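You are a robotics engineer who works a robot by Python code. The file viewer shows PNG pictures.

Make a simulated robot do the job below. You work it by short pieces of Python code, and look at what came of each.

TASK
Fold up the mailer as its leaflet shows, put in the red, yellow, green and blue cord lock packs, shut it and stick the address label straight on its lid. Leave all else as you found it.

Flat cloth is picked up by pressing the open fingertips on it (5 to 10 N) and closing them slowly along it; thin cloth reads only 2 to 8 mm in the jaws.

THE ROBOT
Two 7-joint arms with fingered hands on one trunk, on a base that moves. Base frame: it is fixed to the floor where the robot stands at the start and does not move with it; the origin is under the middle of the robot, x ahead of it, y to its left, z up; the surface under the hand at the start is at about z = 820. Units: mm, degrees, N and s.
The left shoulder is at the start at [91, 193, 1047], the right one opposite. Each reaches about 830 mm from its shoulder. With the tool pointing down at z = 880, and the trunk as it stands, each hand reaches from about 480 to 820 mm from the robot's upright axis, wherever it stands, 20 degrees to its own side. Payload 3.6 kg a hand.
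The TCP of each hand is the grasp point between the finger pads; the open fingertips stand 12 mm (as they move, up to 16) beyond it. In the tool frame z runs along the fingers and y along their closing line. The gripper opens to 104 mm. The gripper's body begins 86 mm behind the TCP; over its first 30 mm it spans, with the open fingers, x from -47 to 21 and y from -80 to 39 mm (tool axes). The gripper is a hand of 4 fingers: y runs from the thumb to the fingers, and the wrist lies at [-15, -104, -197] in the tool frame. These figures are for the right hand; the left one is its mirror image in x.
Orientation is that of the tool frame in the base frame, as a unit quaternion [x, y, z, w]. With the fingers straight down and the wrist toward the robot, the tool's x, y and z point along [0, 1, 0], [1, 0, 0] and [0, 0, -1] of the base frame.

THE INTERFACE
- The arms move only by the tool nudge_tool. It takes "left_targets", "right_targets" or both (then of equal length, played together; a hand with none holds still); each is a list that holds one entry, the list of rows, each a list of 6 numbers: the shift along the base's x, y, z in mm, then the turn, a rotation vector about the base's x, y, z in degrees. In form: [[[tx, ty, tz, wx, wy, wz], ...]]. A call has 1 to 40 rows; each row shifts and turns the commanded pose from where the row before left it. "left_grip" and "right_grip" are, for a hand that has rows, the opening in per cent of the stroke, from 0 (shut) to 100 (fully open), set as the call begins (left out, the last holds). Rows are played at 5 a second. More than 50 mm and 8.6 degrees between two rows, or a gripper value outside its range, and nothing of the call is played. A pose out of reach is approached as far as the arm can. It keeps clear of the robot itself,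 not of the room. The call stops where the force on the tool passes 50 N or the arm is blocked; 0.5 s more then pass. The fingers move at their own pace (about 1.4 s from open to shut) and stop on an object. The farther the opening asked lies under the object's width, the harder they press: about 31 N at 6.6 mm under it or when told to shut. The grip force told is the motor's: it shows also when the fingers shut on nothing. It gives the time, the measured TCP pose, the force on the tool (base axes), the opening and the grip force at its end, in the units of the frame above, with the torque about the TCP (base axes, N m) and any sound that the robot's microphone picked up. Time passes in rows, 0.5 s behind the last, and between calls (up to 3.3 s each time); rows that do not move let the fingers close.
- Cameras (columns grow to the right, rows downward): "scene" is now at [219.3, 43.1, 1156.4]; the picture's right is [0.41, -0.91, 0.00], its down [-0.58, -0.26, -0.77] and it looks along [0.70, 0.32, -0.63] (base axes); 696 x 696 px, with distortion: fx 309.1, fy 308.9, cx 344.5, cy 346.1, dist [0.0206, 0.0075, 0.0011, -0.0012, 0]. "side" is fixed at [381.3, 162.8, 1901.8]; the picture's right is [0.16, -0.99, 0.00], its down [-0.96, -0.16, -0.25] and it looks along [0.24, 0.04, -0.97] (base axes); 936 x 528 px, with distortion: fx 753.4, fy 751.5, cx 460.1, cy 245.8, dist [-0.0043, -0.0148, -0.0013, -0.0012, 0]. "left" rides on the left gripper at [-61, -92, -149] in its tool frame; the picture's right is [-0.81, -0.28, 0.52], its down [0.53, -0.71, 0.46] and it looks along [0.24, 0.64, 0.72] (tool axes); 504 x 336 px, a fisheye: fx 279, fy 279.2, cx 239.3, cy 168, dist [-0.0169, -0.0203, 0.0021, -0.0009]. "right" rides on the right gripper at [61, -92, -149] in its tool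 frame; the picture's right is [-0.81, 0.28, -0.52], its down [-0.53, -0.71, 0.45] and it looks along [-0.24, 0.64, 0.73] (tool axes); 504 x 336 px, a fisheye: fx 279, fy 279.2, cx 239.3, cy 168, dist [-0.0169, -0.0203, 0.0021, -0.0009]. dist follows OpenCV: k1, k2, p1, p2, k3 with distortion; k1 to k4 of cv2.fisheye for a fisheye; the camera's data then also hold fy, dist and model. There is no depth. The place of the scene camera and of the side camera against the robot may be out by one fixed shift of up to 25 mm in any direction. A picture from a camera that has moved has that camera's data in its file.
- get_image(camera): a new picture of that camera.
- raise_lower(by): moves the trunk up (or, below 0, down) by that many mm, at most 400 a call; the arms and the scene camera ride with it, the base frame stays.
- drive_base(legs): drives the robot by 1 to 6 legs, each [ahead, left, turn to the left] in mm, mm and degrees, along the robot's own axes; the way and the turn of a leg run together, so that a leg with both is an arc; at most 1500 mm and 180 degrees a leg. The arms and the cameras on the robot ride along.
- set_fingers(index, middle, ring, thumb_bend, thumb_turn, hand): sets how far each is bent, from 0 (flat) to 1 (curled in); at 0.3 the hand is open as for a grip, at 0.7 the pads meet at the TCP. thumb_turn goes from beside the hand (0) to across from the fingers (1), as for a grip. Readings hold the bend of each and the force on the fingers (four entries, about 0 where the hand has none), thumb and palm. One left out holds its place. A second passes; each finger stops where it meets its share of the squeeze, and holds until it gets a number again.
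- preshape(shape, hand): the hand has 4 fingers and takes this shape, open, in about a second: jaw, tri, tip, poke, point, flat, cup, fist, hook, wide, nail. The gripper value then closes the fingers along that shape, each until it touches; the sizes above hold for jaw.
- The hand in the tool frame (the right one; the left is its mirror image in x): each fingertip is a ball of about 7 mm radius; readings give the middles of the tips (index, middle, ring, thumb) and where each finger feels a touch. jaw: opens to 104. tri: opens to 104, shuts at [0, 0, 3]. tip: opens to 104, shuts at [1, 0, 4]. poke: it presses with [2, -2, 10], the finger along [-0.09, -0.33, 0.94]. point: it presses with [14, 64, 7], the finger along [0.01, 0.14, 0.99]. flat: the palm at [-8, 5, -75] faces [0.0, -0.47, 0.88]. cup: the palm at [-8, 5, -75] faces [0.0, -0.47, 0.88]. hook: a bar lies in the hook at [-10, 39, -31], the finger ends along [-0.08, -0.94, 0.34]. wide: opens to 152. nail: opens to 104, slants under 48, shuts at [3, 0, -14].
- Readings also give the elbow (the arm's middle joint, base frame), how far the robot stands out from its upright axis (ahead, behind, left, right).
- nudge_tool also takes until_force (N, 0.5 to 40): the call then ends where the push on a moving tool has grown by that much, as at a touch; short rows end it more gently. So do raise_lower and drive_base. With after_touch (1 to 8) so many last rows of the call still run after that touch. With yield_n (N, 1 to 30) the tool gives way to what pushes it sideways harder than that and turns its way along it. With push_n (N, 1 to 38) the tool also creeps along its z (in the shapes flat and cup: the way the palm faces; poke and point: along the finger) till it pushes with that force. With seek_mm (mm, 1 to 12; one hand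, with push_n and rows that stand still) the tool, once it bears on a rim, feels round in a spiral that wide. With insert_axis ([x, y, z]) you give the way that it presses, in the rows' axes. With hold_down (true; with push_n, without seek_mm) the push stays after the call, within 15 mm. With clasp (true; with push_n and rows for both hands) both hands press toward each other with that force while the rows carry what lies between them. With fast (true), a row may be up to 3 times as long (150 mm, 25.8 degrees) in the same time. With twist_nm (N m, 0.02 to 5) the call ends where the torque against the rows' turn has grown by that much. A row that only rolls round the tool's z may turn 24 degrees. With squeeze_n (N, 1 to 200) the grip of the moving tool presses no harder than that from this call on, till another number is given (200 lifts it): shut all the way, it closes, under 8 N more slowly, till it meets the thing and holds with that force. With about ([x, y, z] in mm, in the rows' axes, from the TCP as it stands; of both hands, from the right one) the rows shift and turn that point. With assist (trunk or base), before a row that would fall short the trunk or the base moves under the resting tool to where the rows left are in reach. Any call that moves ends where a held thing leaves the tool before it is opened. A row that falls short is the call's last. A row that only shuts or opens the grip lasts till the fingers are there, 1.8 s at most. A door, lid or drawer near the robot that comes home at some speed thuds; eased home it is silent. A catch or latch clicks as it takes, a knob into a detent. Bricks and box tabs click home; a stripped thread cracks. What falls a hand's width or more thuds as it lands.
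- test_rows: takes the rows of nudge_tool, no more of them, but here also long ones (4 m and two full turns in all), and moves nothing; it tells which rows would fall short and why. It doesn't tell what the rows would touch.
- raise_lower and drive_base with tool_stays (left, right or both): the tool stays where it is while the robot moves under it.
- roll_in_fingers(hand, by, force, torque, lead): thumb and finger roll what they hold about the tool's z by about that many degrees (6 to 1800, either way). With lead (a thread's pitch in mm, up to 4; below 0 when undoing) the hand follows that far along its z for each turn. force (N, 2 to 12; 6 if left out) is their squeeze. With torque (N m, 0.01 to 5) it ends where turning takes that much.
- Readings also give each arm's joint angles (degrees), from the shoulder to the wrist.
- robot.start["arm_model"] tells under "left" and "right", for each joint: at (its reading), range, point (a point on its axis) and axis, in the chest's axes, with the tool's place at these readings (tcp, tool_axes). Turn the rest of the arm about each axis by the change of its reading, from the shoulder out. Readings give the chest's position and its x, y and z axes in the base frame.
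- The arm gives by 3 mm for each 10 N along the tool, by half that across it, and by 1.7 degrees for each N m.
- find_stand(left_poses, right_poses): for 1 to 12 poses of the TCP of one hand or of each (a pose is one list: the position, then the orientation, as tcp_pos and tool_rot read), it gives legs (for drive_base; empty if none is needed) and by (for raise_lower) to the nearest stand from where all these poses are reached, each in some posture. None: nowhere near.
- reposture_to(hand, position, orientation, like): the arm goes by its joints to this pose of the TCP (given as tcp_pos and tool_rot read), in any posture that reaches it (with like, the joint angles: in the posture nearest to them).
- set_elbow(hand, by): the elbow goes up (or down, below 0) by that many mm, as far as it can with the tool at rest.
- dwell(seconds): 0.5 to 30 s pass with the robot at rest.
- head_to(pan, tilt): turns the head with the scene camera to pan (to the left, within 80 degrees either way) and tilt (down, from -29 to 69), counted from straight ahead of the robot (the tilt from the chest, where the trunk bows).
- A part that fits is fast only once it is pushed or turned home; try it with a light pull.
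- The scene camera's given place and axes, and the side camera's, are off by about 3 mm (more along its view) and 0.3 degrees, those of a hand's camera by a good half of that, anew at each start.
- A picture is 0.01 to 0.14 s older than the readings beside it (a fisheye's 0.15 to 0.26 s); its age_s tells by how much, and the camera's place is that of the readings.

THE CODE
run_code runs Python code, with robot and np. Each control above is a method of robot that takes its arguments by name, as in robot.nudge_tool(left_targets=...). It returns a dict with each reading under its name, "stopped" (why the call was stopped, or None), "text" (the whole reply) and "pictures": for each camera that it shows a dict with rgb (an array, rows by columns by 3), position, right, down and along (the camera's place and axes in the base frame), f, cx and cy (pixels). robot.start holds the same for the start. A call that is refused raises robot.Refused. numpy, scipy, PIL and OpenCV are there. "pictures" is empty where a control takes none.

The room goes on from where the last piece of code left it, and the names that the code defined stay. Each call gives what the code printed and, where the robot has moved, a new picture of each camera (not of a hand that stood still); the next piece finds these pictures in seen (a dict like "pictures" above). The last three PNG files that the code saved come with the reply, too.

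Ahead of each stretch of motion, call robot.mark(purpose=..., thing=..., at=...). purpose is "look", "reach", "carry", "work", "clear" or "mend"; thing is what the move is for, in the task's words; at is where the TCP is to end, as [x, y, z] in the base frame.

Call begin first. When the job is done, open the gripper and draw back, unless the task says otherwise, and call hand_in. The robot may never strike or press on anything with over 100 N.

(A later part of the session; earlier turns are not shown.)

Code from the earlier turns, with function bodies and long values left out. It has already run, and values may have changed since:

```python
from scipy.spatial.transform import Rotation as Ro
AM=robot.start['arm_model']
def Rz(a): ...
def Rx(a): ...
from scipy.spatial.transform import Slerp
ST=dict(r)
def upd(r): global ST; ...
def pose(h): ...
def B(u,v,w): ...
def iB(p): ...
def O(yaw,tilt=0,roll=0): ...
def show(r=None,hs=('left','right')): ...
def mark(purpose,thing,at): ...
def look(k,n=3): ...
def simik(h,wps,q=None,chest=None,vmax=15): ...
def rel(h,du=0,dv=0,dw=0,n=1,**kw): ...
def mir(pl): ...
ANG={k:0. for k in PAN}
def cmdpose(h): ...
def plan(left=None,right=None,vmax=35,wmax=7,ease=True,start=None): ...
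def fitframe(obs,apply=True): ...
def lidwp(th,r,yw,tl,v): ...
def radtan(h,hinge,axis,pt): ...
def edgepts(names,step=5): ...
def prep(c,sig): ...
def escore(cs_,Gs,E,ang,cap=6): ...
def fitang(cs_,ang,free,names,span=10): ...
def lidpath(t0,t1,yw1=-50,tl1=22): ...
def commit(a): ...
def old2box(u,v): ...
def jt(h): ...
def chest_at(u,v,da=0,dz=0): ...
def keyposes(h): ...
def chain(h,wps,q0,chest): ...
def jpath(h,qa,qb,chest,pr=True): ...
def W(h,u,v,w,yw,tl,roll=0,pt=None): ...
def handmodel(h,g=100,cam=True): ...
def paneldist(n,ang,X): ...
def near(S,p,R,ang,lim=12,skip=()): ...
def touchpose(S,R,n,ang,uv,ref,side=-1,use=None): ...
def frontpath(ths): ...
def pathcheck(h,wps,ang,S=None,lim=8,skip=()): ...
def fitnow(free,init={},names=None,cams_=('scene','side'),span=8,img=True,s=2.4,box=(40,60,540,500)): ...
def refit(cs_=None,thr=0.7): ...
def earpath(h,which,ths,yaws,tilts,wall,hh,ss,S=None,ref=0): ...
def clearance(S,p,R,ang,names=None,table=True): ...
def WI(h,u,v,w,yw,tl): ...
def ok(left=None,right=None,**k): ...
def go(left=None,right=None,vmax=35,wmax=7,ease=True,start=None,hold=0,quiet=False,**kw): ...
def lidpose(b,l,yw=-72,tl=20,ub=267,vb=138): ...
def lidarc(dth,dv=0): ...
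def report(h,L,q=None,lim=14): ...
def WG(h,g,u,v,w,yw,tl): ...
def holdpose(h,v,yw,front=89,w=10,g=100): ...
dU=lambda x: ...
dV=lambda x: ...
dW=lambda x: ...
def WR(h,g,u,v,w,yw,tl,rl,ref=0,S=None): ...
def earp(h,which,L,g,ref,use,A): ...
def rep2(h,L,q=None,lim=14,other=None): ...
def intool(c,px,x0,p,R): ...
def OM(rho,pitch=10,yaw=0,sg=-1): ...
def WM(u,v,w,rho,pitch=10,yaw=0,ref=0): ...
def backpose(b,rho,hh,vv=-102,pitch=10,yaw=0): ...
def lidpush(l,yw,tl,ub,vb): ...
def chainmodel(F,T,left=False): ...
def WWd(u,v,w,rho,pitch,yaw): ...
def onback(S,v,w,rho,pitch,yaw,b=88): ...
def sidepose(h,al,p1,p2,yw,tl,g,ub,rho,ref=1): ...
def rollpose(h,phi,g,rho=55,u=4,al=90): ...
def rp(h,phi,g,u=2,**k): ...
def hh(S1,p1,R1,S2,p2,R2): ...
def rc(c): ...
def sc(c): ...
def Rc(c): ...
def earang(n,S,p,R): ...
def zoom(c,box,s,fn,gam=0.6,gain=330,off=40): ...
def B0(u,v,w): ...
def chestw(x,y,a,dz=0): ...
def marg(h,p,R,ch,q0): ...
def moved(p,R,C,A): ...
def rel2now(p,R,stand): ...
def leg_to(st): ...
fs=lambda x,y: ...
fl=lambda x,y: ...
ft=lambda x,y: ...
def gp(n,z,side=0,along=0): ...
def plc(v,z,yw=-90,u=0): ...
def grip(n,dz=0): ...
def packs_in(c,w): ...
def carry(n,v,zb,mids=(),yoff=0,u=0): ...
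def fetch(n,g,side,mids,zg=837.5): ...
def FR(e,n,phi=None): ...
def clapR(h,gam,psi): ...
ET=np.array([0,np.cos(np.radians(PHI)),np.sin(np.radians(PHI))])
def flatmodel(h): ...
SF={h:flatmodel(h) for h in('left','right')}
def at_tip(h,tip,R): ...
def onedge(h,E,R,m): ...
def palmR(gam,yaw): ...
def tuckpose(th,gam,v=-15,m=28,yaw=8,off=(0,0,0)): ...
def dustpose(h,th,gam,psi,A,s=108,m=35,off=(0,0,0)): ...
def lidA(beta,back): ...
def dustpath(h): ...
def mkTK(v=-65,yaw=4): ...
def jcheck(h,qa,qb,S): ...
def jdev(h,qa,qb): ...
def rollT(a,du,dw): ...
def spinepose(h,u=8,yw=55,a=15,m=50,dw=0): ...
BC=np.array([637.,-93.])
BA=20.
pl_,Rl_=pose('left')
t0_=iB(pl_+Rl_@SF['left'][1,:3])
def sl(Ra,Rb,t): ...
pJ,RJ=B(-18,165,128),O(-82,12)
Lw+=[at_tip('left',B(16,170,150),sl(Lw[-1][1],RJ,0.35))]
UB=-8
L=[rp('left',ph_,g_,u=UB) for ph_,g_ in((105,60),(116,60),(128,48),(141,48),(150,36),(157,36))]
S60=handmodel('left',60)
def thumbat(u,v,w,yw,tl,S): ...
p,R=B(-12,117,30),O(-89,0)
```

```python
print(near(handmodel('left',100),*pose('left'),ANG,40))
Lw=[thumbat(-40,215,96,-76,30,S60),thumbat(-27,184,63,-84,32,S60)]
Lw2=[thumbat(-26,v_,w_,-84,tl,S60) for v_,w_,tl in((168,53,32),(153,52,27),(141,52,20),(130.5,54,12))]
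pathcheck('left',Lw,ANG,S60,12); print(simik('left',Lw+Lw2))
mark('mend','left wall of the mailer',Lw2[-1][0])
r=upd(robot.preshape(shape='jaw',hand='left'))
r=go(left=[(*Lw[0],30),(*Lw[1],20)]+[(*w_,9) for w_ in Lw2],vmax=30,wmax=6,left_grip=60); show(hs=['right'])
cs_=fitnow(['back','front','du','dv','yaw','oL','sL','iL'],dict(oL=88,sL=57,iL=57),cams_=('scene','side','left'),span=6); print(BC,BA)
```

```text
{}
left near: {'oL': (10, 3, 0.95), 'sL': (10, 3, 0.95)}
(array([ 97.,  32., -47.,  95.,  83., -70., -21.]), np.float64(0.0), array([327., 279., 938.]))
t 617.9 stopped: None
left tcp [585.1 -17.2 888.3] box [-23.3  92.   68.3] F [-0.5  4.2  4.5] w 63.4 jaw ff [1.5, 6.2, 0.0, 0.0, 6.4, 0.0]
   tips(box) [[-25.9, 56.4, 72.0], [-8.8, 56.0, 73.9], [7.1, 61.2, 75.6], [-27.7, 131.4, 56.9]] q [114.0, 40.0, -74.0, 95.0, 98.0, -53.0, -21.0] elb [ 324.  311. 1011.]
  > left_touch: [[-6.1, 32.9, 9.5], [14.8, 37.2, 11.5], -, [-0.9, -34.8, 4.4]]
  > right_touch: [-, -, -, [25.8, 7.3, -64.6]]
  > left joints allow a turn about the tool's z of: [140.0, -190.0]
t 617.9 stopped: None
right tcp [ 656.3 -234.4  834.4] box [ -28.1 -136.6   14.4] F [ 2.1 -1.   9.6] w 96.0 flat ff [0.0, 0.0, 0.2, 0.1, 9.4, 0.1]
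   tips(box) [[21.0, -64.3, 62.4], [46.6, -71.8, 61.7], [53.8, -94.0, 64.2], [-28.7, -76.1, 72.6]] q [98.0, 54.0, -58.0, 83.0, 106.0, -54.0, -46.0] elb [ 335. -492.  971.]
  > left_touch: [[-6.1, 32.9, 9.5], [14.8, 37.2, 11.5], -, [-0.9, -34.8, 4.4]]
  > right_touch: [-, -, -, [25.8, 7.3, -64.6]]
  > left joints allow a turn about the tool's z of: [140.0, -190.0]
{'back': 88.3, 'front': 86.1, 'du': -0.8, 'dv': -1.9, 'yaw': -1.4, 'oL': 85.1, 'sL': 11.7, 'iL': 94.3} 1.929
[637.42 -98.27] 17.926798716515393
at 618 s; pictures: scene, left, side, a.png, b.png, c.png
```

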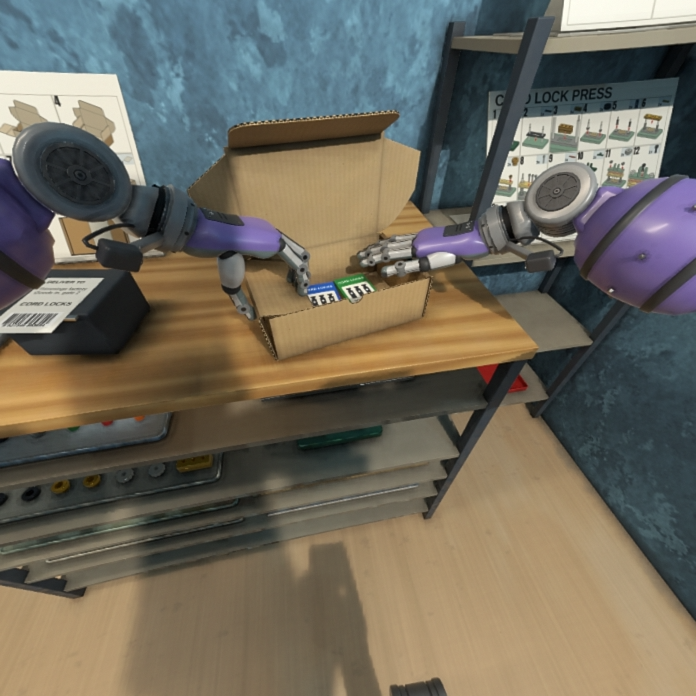

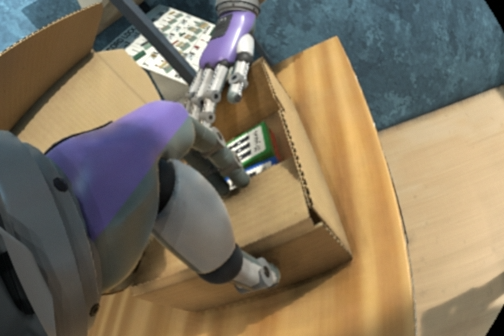

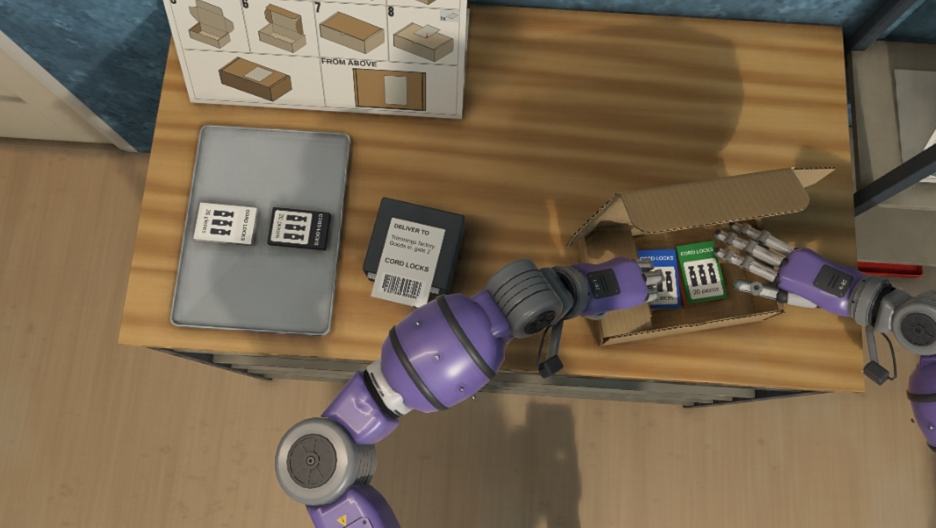

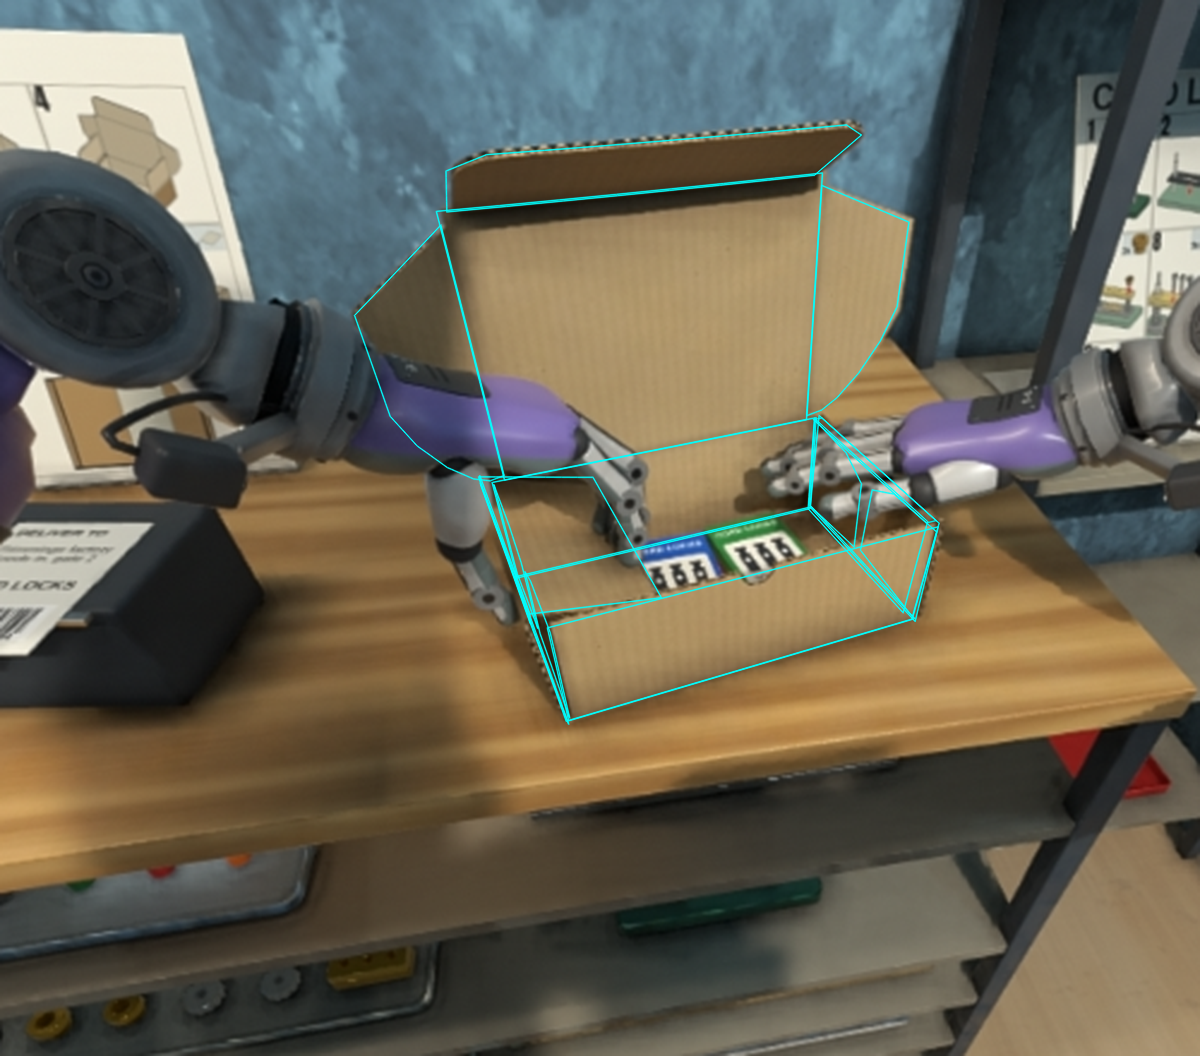

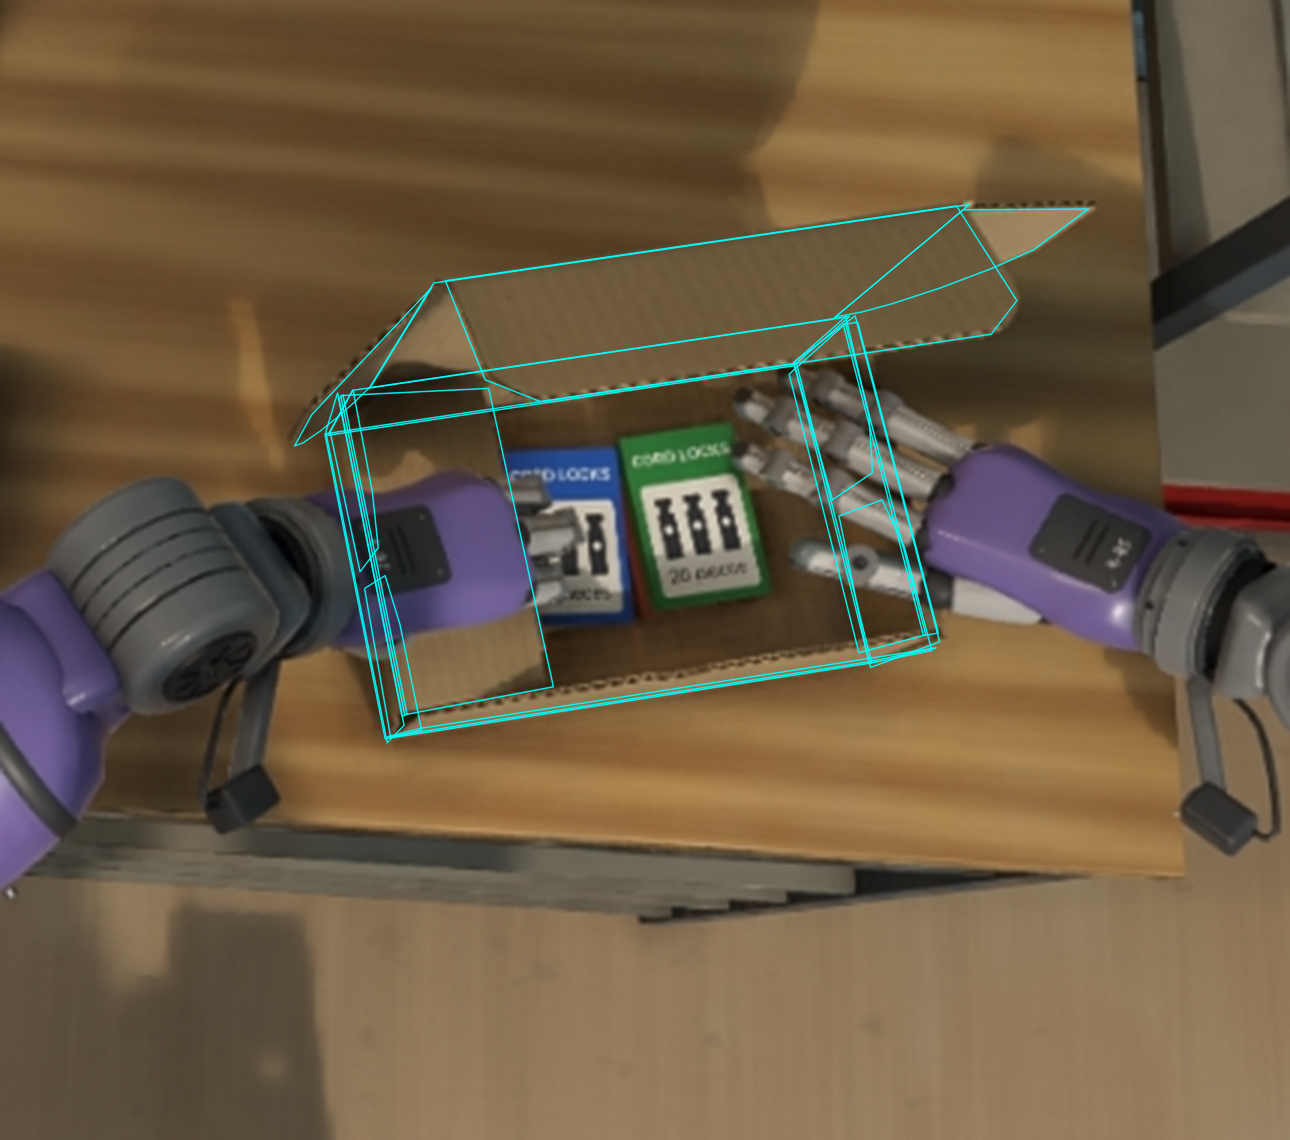

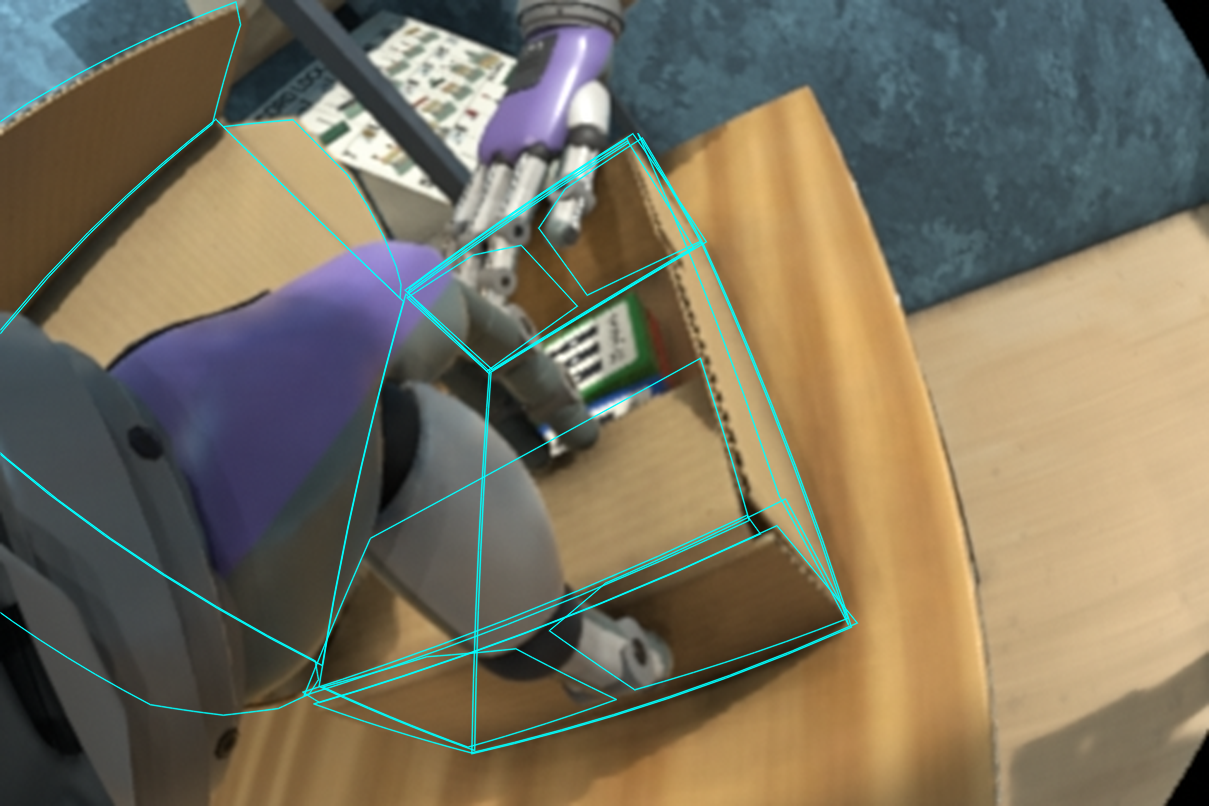

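```python
cl=look('left',6); zoom(cl,(200,110,400,310),5.5,'a.png')
cr=look('right',6); zoom(cr,(100,0,360,200),4.5,'b.png')
sc_=look('scene',6); zoom(sc_,(220,240,380,370),7,'c.png')
```

```text
at 618 s; pictures: a.png, b.png, c.png
```

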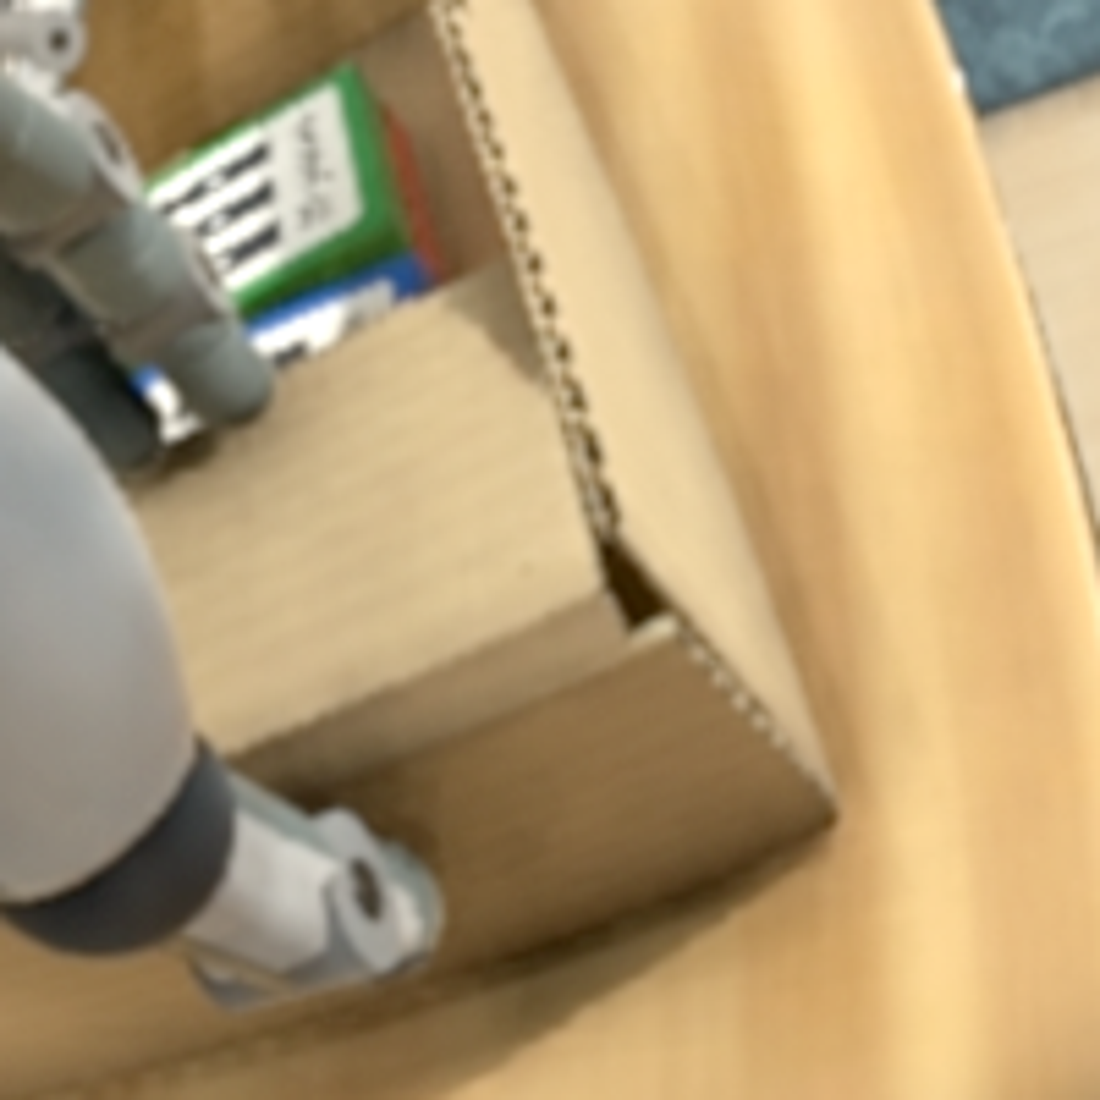

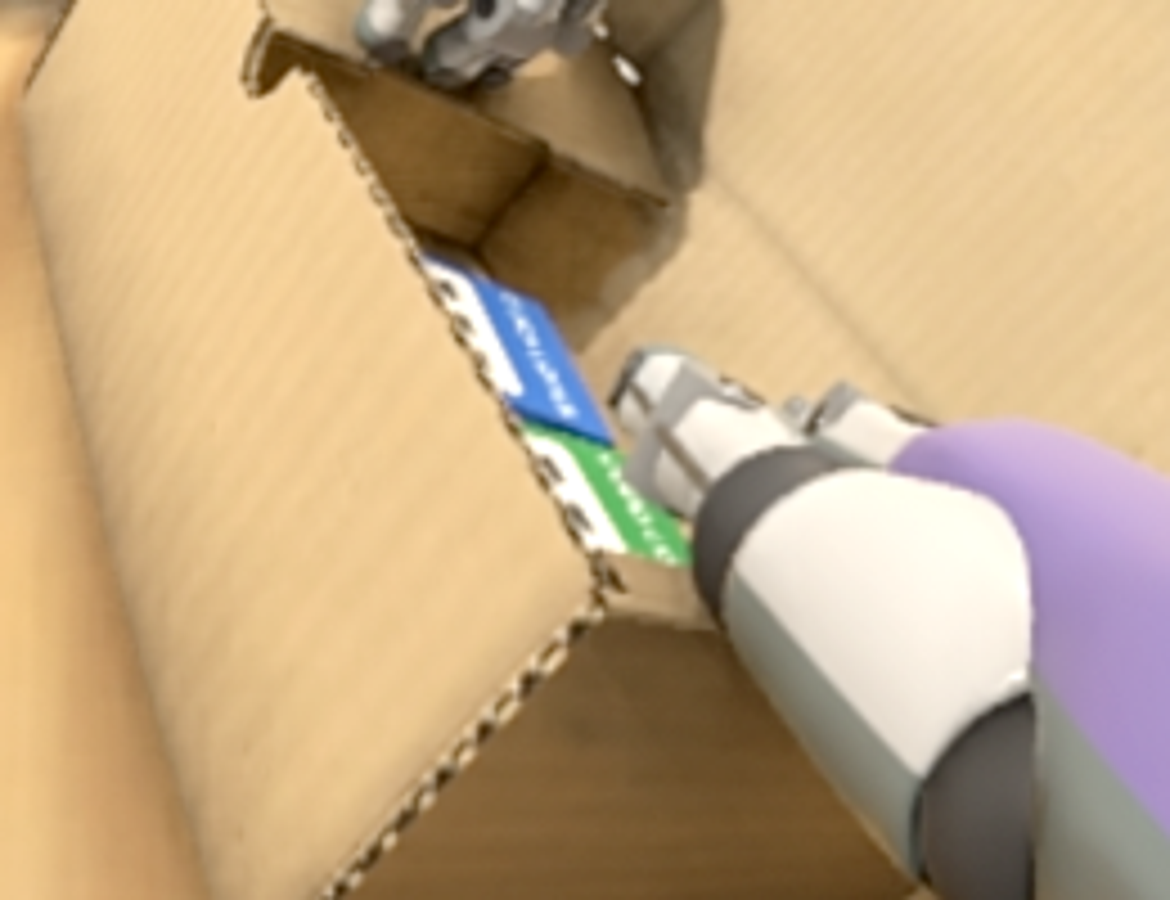

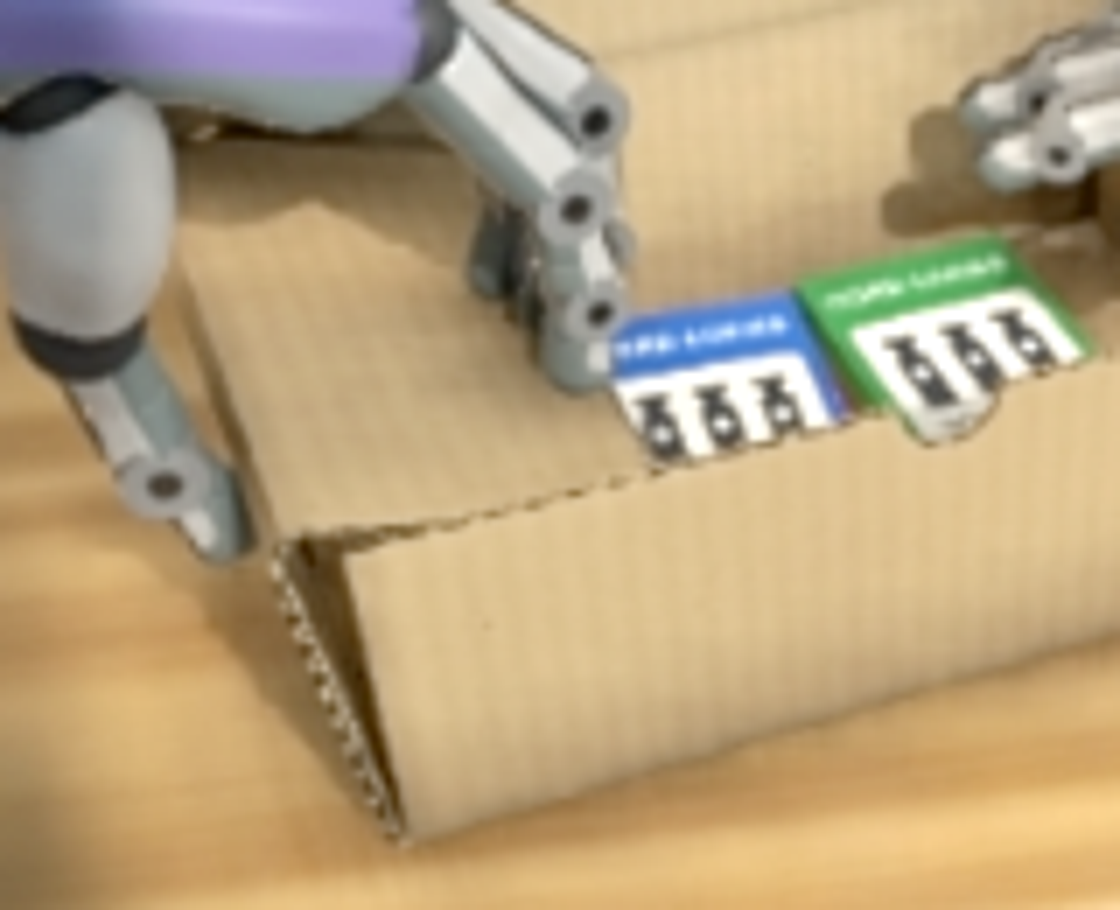

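```python
S48=handmodel('left',48)
Lw=[thumbat(-25,124.5,55,-85,16,S48)]
pc_,Rc__=cmdpose('left'); print(iB(pc_).round(1),iB(Lw[0][0]).round(1),iB(Lw[0][0]+S48[:4,:3]@Lw[0][1].T).round().tolist())
mark('mend','left wall of the mailer',Lw[-1][0])
r=go(left=Lw,vmax=3,wmax=1.5,left_grip=48,hold=1); show(hs=['right'])
cl=look('left',4); zoom(cl,(200,110,400,310),5,'a.png')
sc_=look('scene',4); zoom(sc_,(220,240,380,370),6,'b.png')
```

```text
[-24.7  92.4  66.8] [-22.3  93.6  66.5] [[-26.0, 62.0, 72.0], [-9.0, 63.0, 71.0], [8.0, 64.0, 76.0], [-25.0, 124.0, 55.0]]
t 619.9 stopped: None
left tcp [588.3 -15.5 887.3] box [-21.3  93.9  67.3] F [-0.4  2.7  6.6] w 55.5 jaw ff [1.1, 2.7, 1.5, 0.0, 4.7, 0.1]
   tips(box) [[-24.9, 62.1, 72.3], [-7.5, 60.2, 74.0], [8.1, 67.3, 76.3], [-25.3, 128.6, 54.0]] q [111.0, 41.0, -71.0, 93.0, 103.0, -52.0, -28.0] elb [ 323.  312. 1000.]
  > left_touch: [[-6.5, 28.9, 9.3], [15.1, 35.0, 11.1], [30.8, 32.0, 8.3], [-0.7, -31.0, 4.0]]
  > right_touch: [-, -, -, [26.7, 6.1, -65.9]]
  > left joints allow a turn about the tool's z of: [140.0, -190.0]
t 619.9 stopped: None
right tcp [ 654.4 -236.1  834.2] box [ -26.3 -136.4   14.2] F [ 2.8 -2.7  8.7] w 96.0 flat ff [0.1, 0.0, 0.0, 0.1, 9.2, 0.1]
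   tips(box) [[20.9, -63.2, 62.7], [46.8, -70.1, 62.1], [54.5, -92.1, 64.4], [-28.1, -77.1, 73.9]] q [98.0, 54.0, -58.0, 83.0, 106.0, -54.0, -47.0] elb [ 335. -492.  971.]
  > left_touch: [[-6.5, 28.9, 9.3], [15.1, 35.0, 11.1], [30.8, 32.0, 8.3], [-0.7, -31.0, 4.0]]
  > right_touch: [-, -, -, [26.7, 6.1, -65.9]]
  > left joints allow a turn about the tool's z of: [140.0, -190.0]
at 620 s; pictures: scene, left, side, a.png, b.png
```

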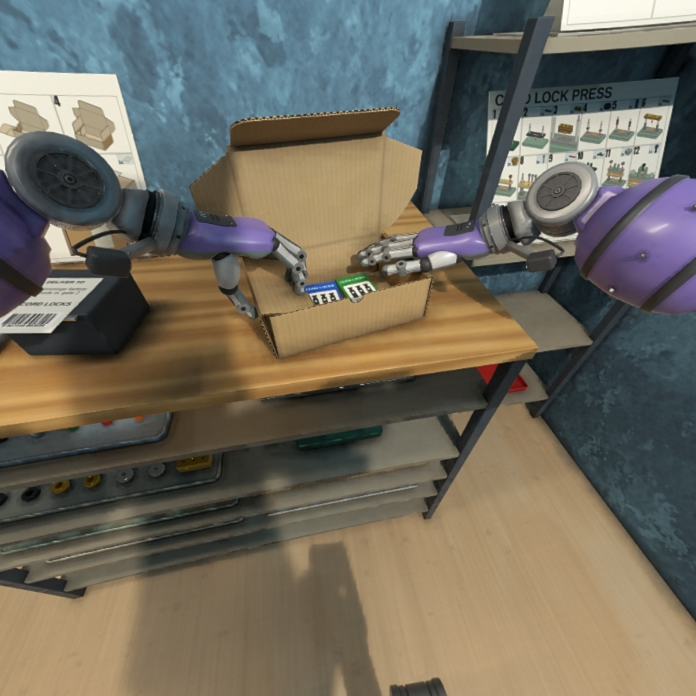

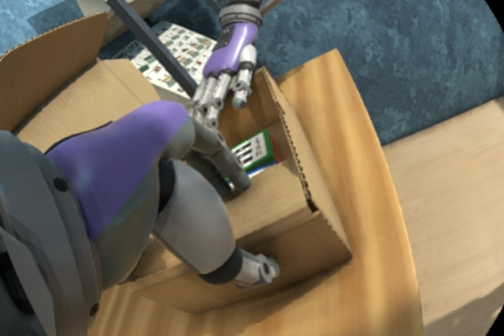

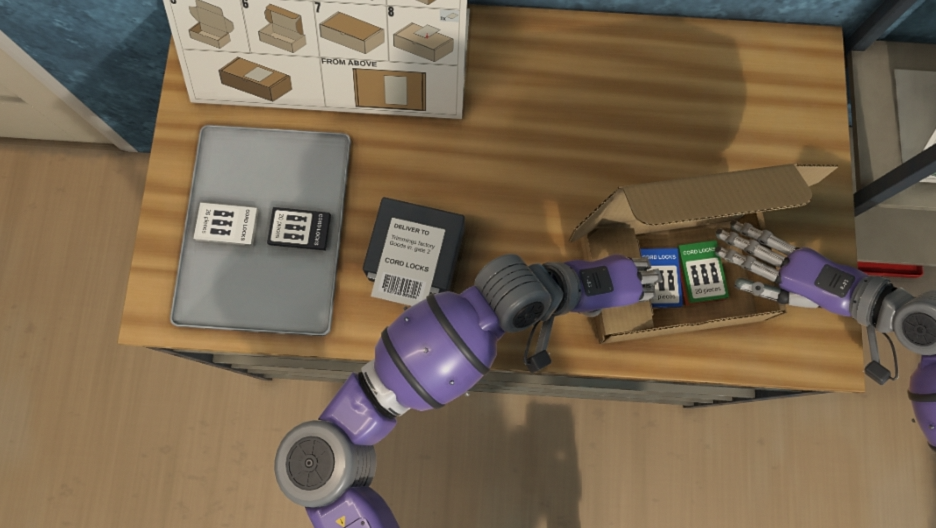

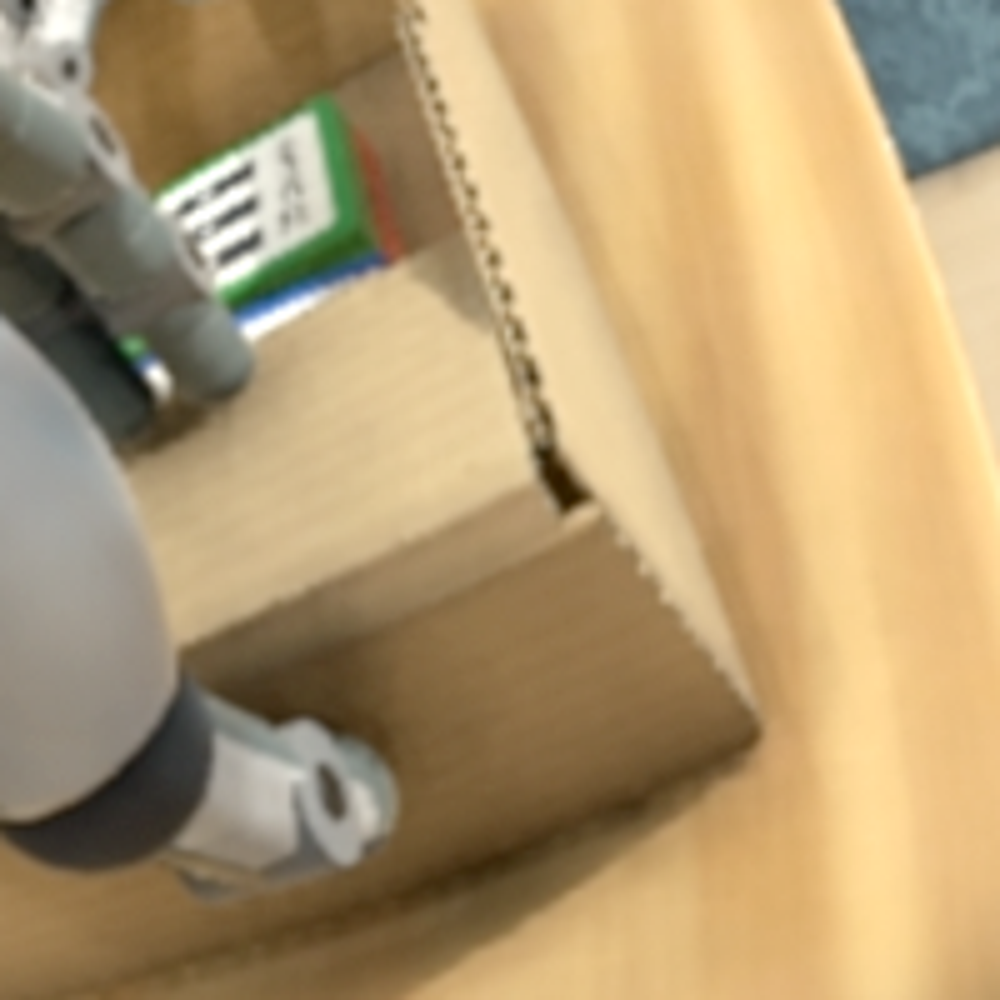

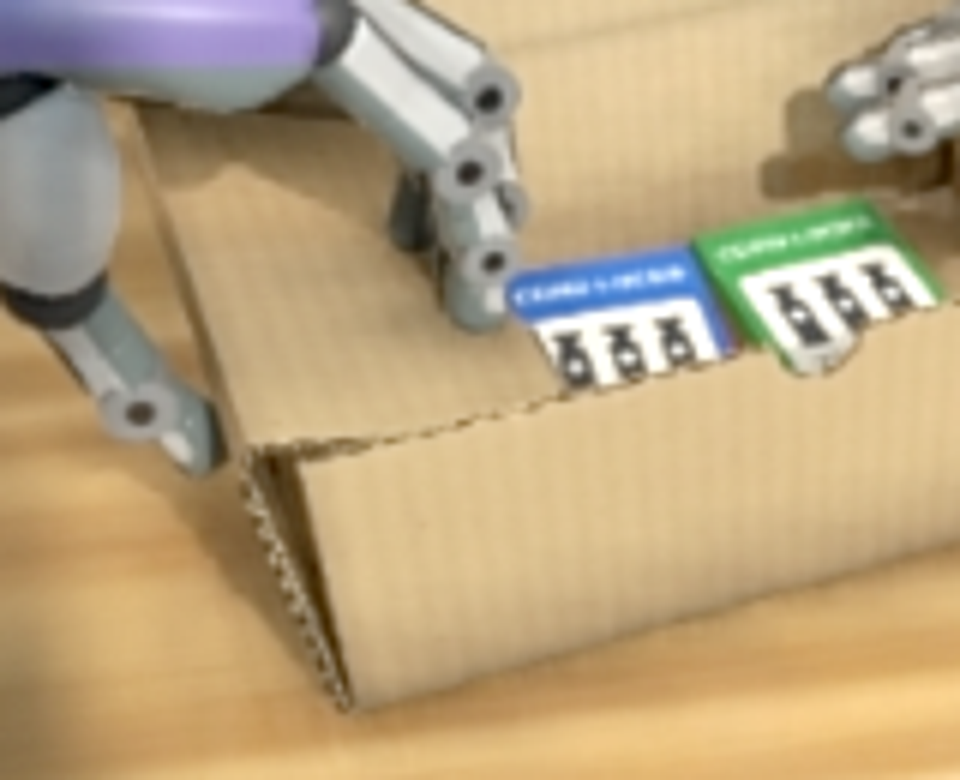

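```python
cs_=fitnow(['du','dv','yaw','oL','front','back'],dict(oL=84,sL=45,iL=63,front=91),cams_=('scene','side','left'),span=4,img=False); print(BC,BA)
pc_,Rc__=cmdpose('right'); pr_,Rr__=pose('right')
piv=pr_+Rr__@np.array([26.7,6.1,-65.9]); print('piv',iB(piv).round())
Q=Rz(BA)@Rx(13)@Rz(BA).T
Rw=[(piv+Q@(pc_-piv)+np.array([0,0,-5.]),Q@Rc__)]
print(iB(Rw[0][0]+SF['right'][[0,1,2,3,26,35],:3]@Rw[0][1].T).round().tolist(),simik('right',Rw))
pl_,Rl_=pose('left'); th=iB(pl_+Rl_@np.array(ST['left_fingertips'][3])); print('thumb',th.round(1))
```

```text
{'du': 2.0, 'dv': -4.1, 'yaw': -0.8, 'oL': 84.2, 'front': 90.1, 'back': 87.2} 1.951
[ 640.6  -101.57] 17.146535704870676
piv [ -57. -121.   78.]
[[19.0, -55.0, 70.0], [44.0, -62.0, 67.0], [53.0, -85.0, 66.0], [-32.0, -71.0, 76.0], [-79.0, -142.0, 79.0], [-126.0, -267.0, 138.0]] (array([ 85.,  49., -42.,  79., 111., -57., -52.]), np.float64(0.0), array([ 324., -480.,  926.]))
thumb [-29.2 132.3  54. ]
at 620 s; pictures: none, as the robot has not moved
```

```python
pc_,Rc__=cmdpose('left'); thw=B(*th); Q=Rz(BA)@Rx(-6)@Rz(BA).T
L1=(thw+Q@(pc_-thw)+np.array([0,0,1.]),Q@Rc__)
print(iB(L1[0]+S48[:4,:3]@L1[1].T).round().tolist())
mark('mend','left wall of the mailer',L1[0]+Rz(BA)@np.array([0,-6,0]))
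r=go(left=[L1],right=Rw,vmax=8,wmax=3)
r=rel('left',dv=-6,n=3); show(hs=['right'])
cs_=fitnow(['du','dv','yaw','oL','front','back'],dict(oL=88,sL=54,iL=54),cams_=('scene','side','left'),span=4,img=False); print(BC,BA)
cl=look('left',4); zoom(cl,(200,110,400,310),5,'a.png')
sc_=look('scene',4); zoom(sc_,(220,240,380,370),6,'b.png')
```

```text
[[-27.0, 67.0, 79.0], [-10.0, 68.0, 78.0], [6.0, 71.0, 82.0], [-28.0, 128.0, 55.0]]
t 621.6 stopped: stopped in row 6 (left hand): the held thing left the tool; the commanded pose is now the measured one
left tcp [588.5 -13.3 887.3] box [-23.8  99.7  67.3] F [-0.1  1.8 -0.2] w 49.7 jaw ff [0.0, 0.0, 0.0, 0.0, 1.1, 0.0]
   tips(box) [[-26.9, 68.3, 74.8], [-10.2, 69.9, 75.0], [6.3, 72.5, 78.3], [-26.8, 129.6, 52.1]] q [108.0, 42.0, -68.0, 94.0, 105.0, -49.0, -32.0] elb [310. 317. 989.]
right tcp [ 651.5 -224.1  835.1] box [ -25.7 -120.3   15.1] F [-0.5 -0.7  4.1] w 96.0 flat ff [0.0, 0.0, 0.0, 0.1, 3.7, 0.0]
   tips(box) [[21.0, -57.6, 76.8], [46.9, -63.8, 74.8], [54.9, -85.8, 72.6], [-31.3, -72.3, 83.0]] q [92.0, 52.0, -53.0, 79.0, 116.0, -54.0, -52.0] elb [ 331. -488.  949.]
  > left_touch: [-, -, -, [0.1, -27.2, 4.9]]
  > right_touch: [-, -, -, [23.1, 6.6, -64.9]]
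  > left joints allow a turn about the tool's z of: [140.0, -190.0]
  > right joints allow a turn about the tool's z of: [220.0, -70.0]
  > stopped in row 6 (left hand): the held thing left the tool; the commanded pose is now the measured one
t 622.9 stopped: None
left tcp [589.4 -17.8 887. ] box [-24.2  95.1  67. ] F [-0.5  2.9  0.5] w 51.5 jaw ff [0.0, 0.1, 0.0, 0.0, 3.0, 0.1]
   tips(box) [[-27.3, 63.8, 74.6], [-10.7, 65.3, 74.8], [6.5, 67.6, 78.0], [-27.7, 125.2, 52.2]] q [108.0, 41.0, -68.0, 94.0, 105.0, -49.0, -31.0] elb [314. 319. 984.]
  > left_touch: [-, -, -, [0.4, -27.5, 5.3]]
  > right_touch: [-, -, -, [21.9, 4.2, -66.4]]
  > left joints allow a turn about the tool's z of: [140.0, -190.0]
t 622.9 stopped: None
right tcp [ 652.6 -223.2  834.5] box [ -24.4 -119.8   14.5] F [ 0.8 -1.9  3.3] w 96.0 flat ff [0.0, 0.0, 0.0, 0.0, 3.8, 0.0]
   tips(box) [[22.2, -57.0, 76.2], [48.1, -63.3, 74.2], [56.1, -85.3, 72.1], [-26.5, -72.5, 84.9]] q [92.0, 52.0, -53.0, 79.0, 116.0, -54.0, -52.0] elb [ 331. -488.  949.]
  > left_touch: [-, -, -, [0.4, -27.5, 5.3]]
  > right_touch: [-, -, -, [21.9, 4.2, -66.4]]
  > left joints allow a turn about the tool's z of: [140.0, -190.0]
{'du': 2.6, 'dv': -5.6, 'yaw': 0.1, 'oL': 84.1, 'front': 88.9, 'back': 86.5} 1.936
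[ 644.7  -106.18] 17.252936710820173
at 623 s; pictures: scene, right, left, side, a.png, b.png
```

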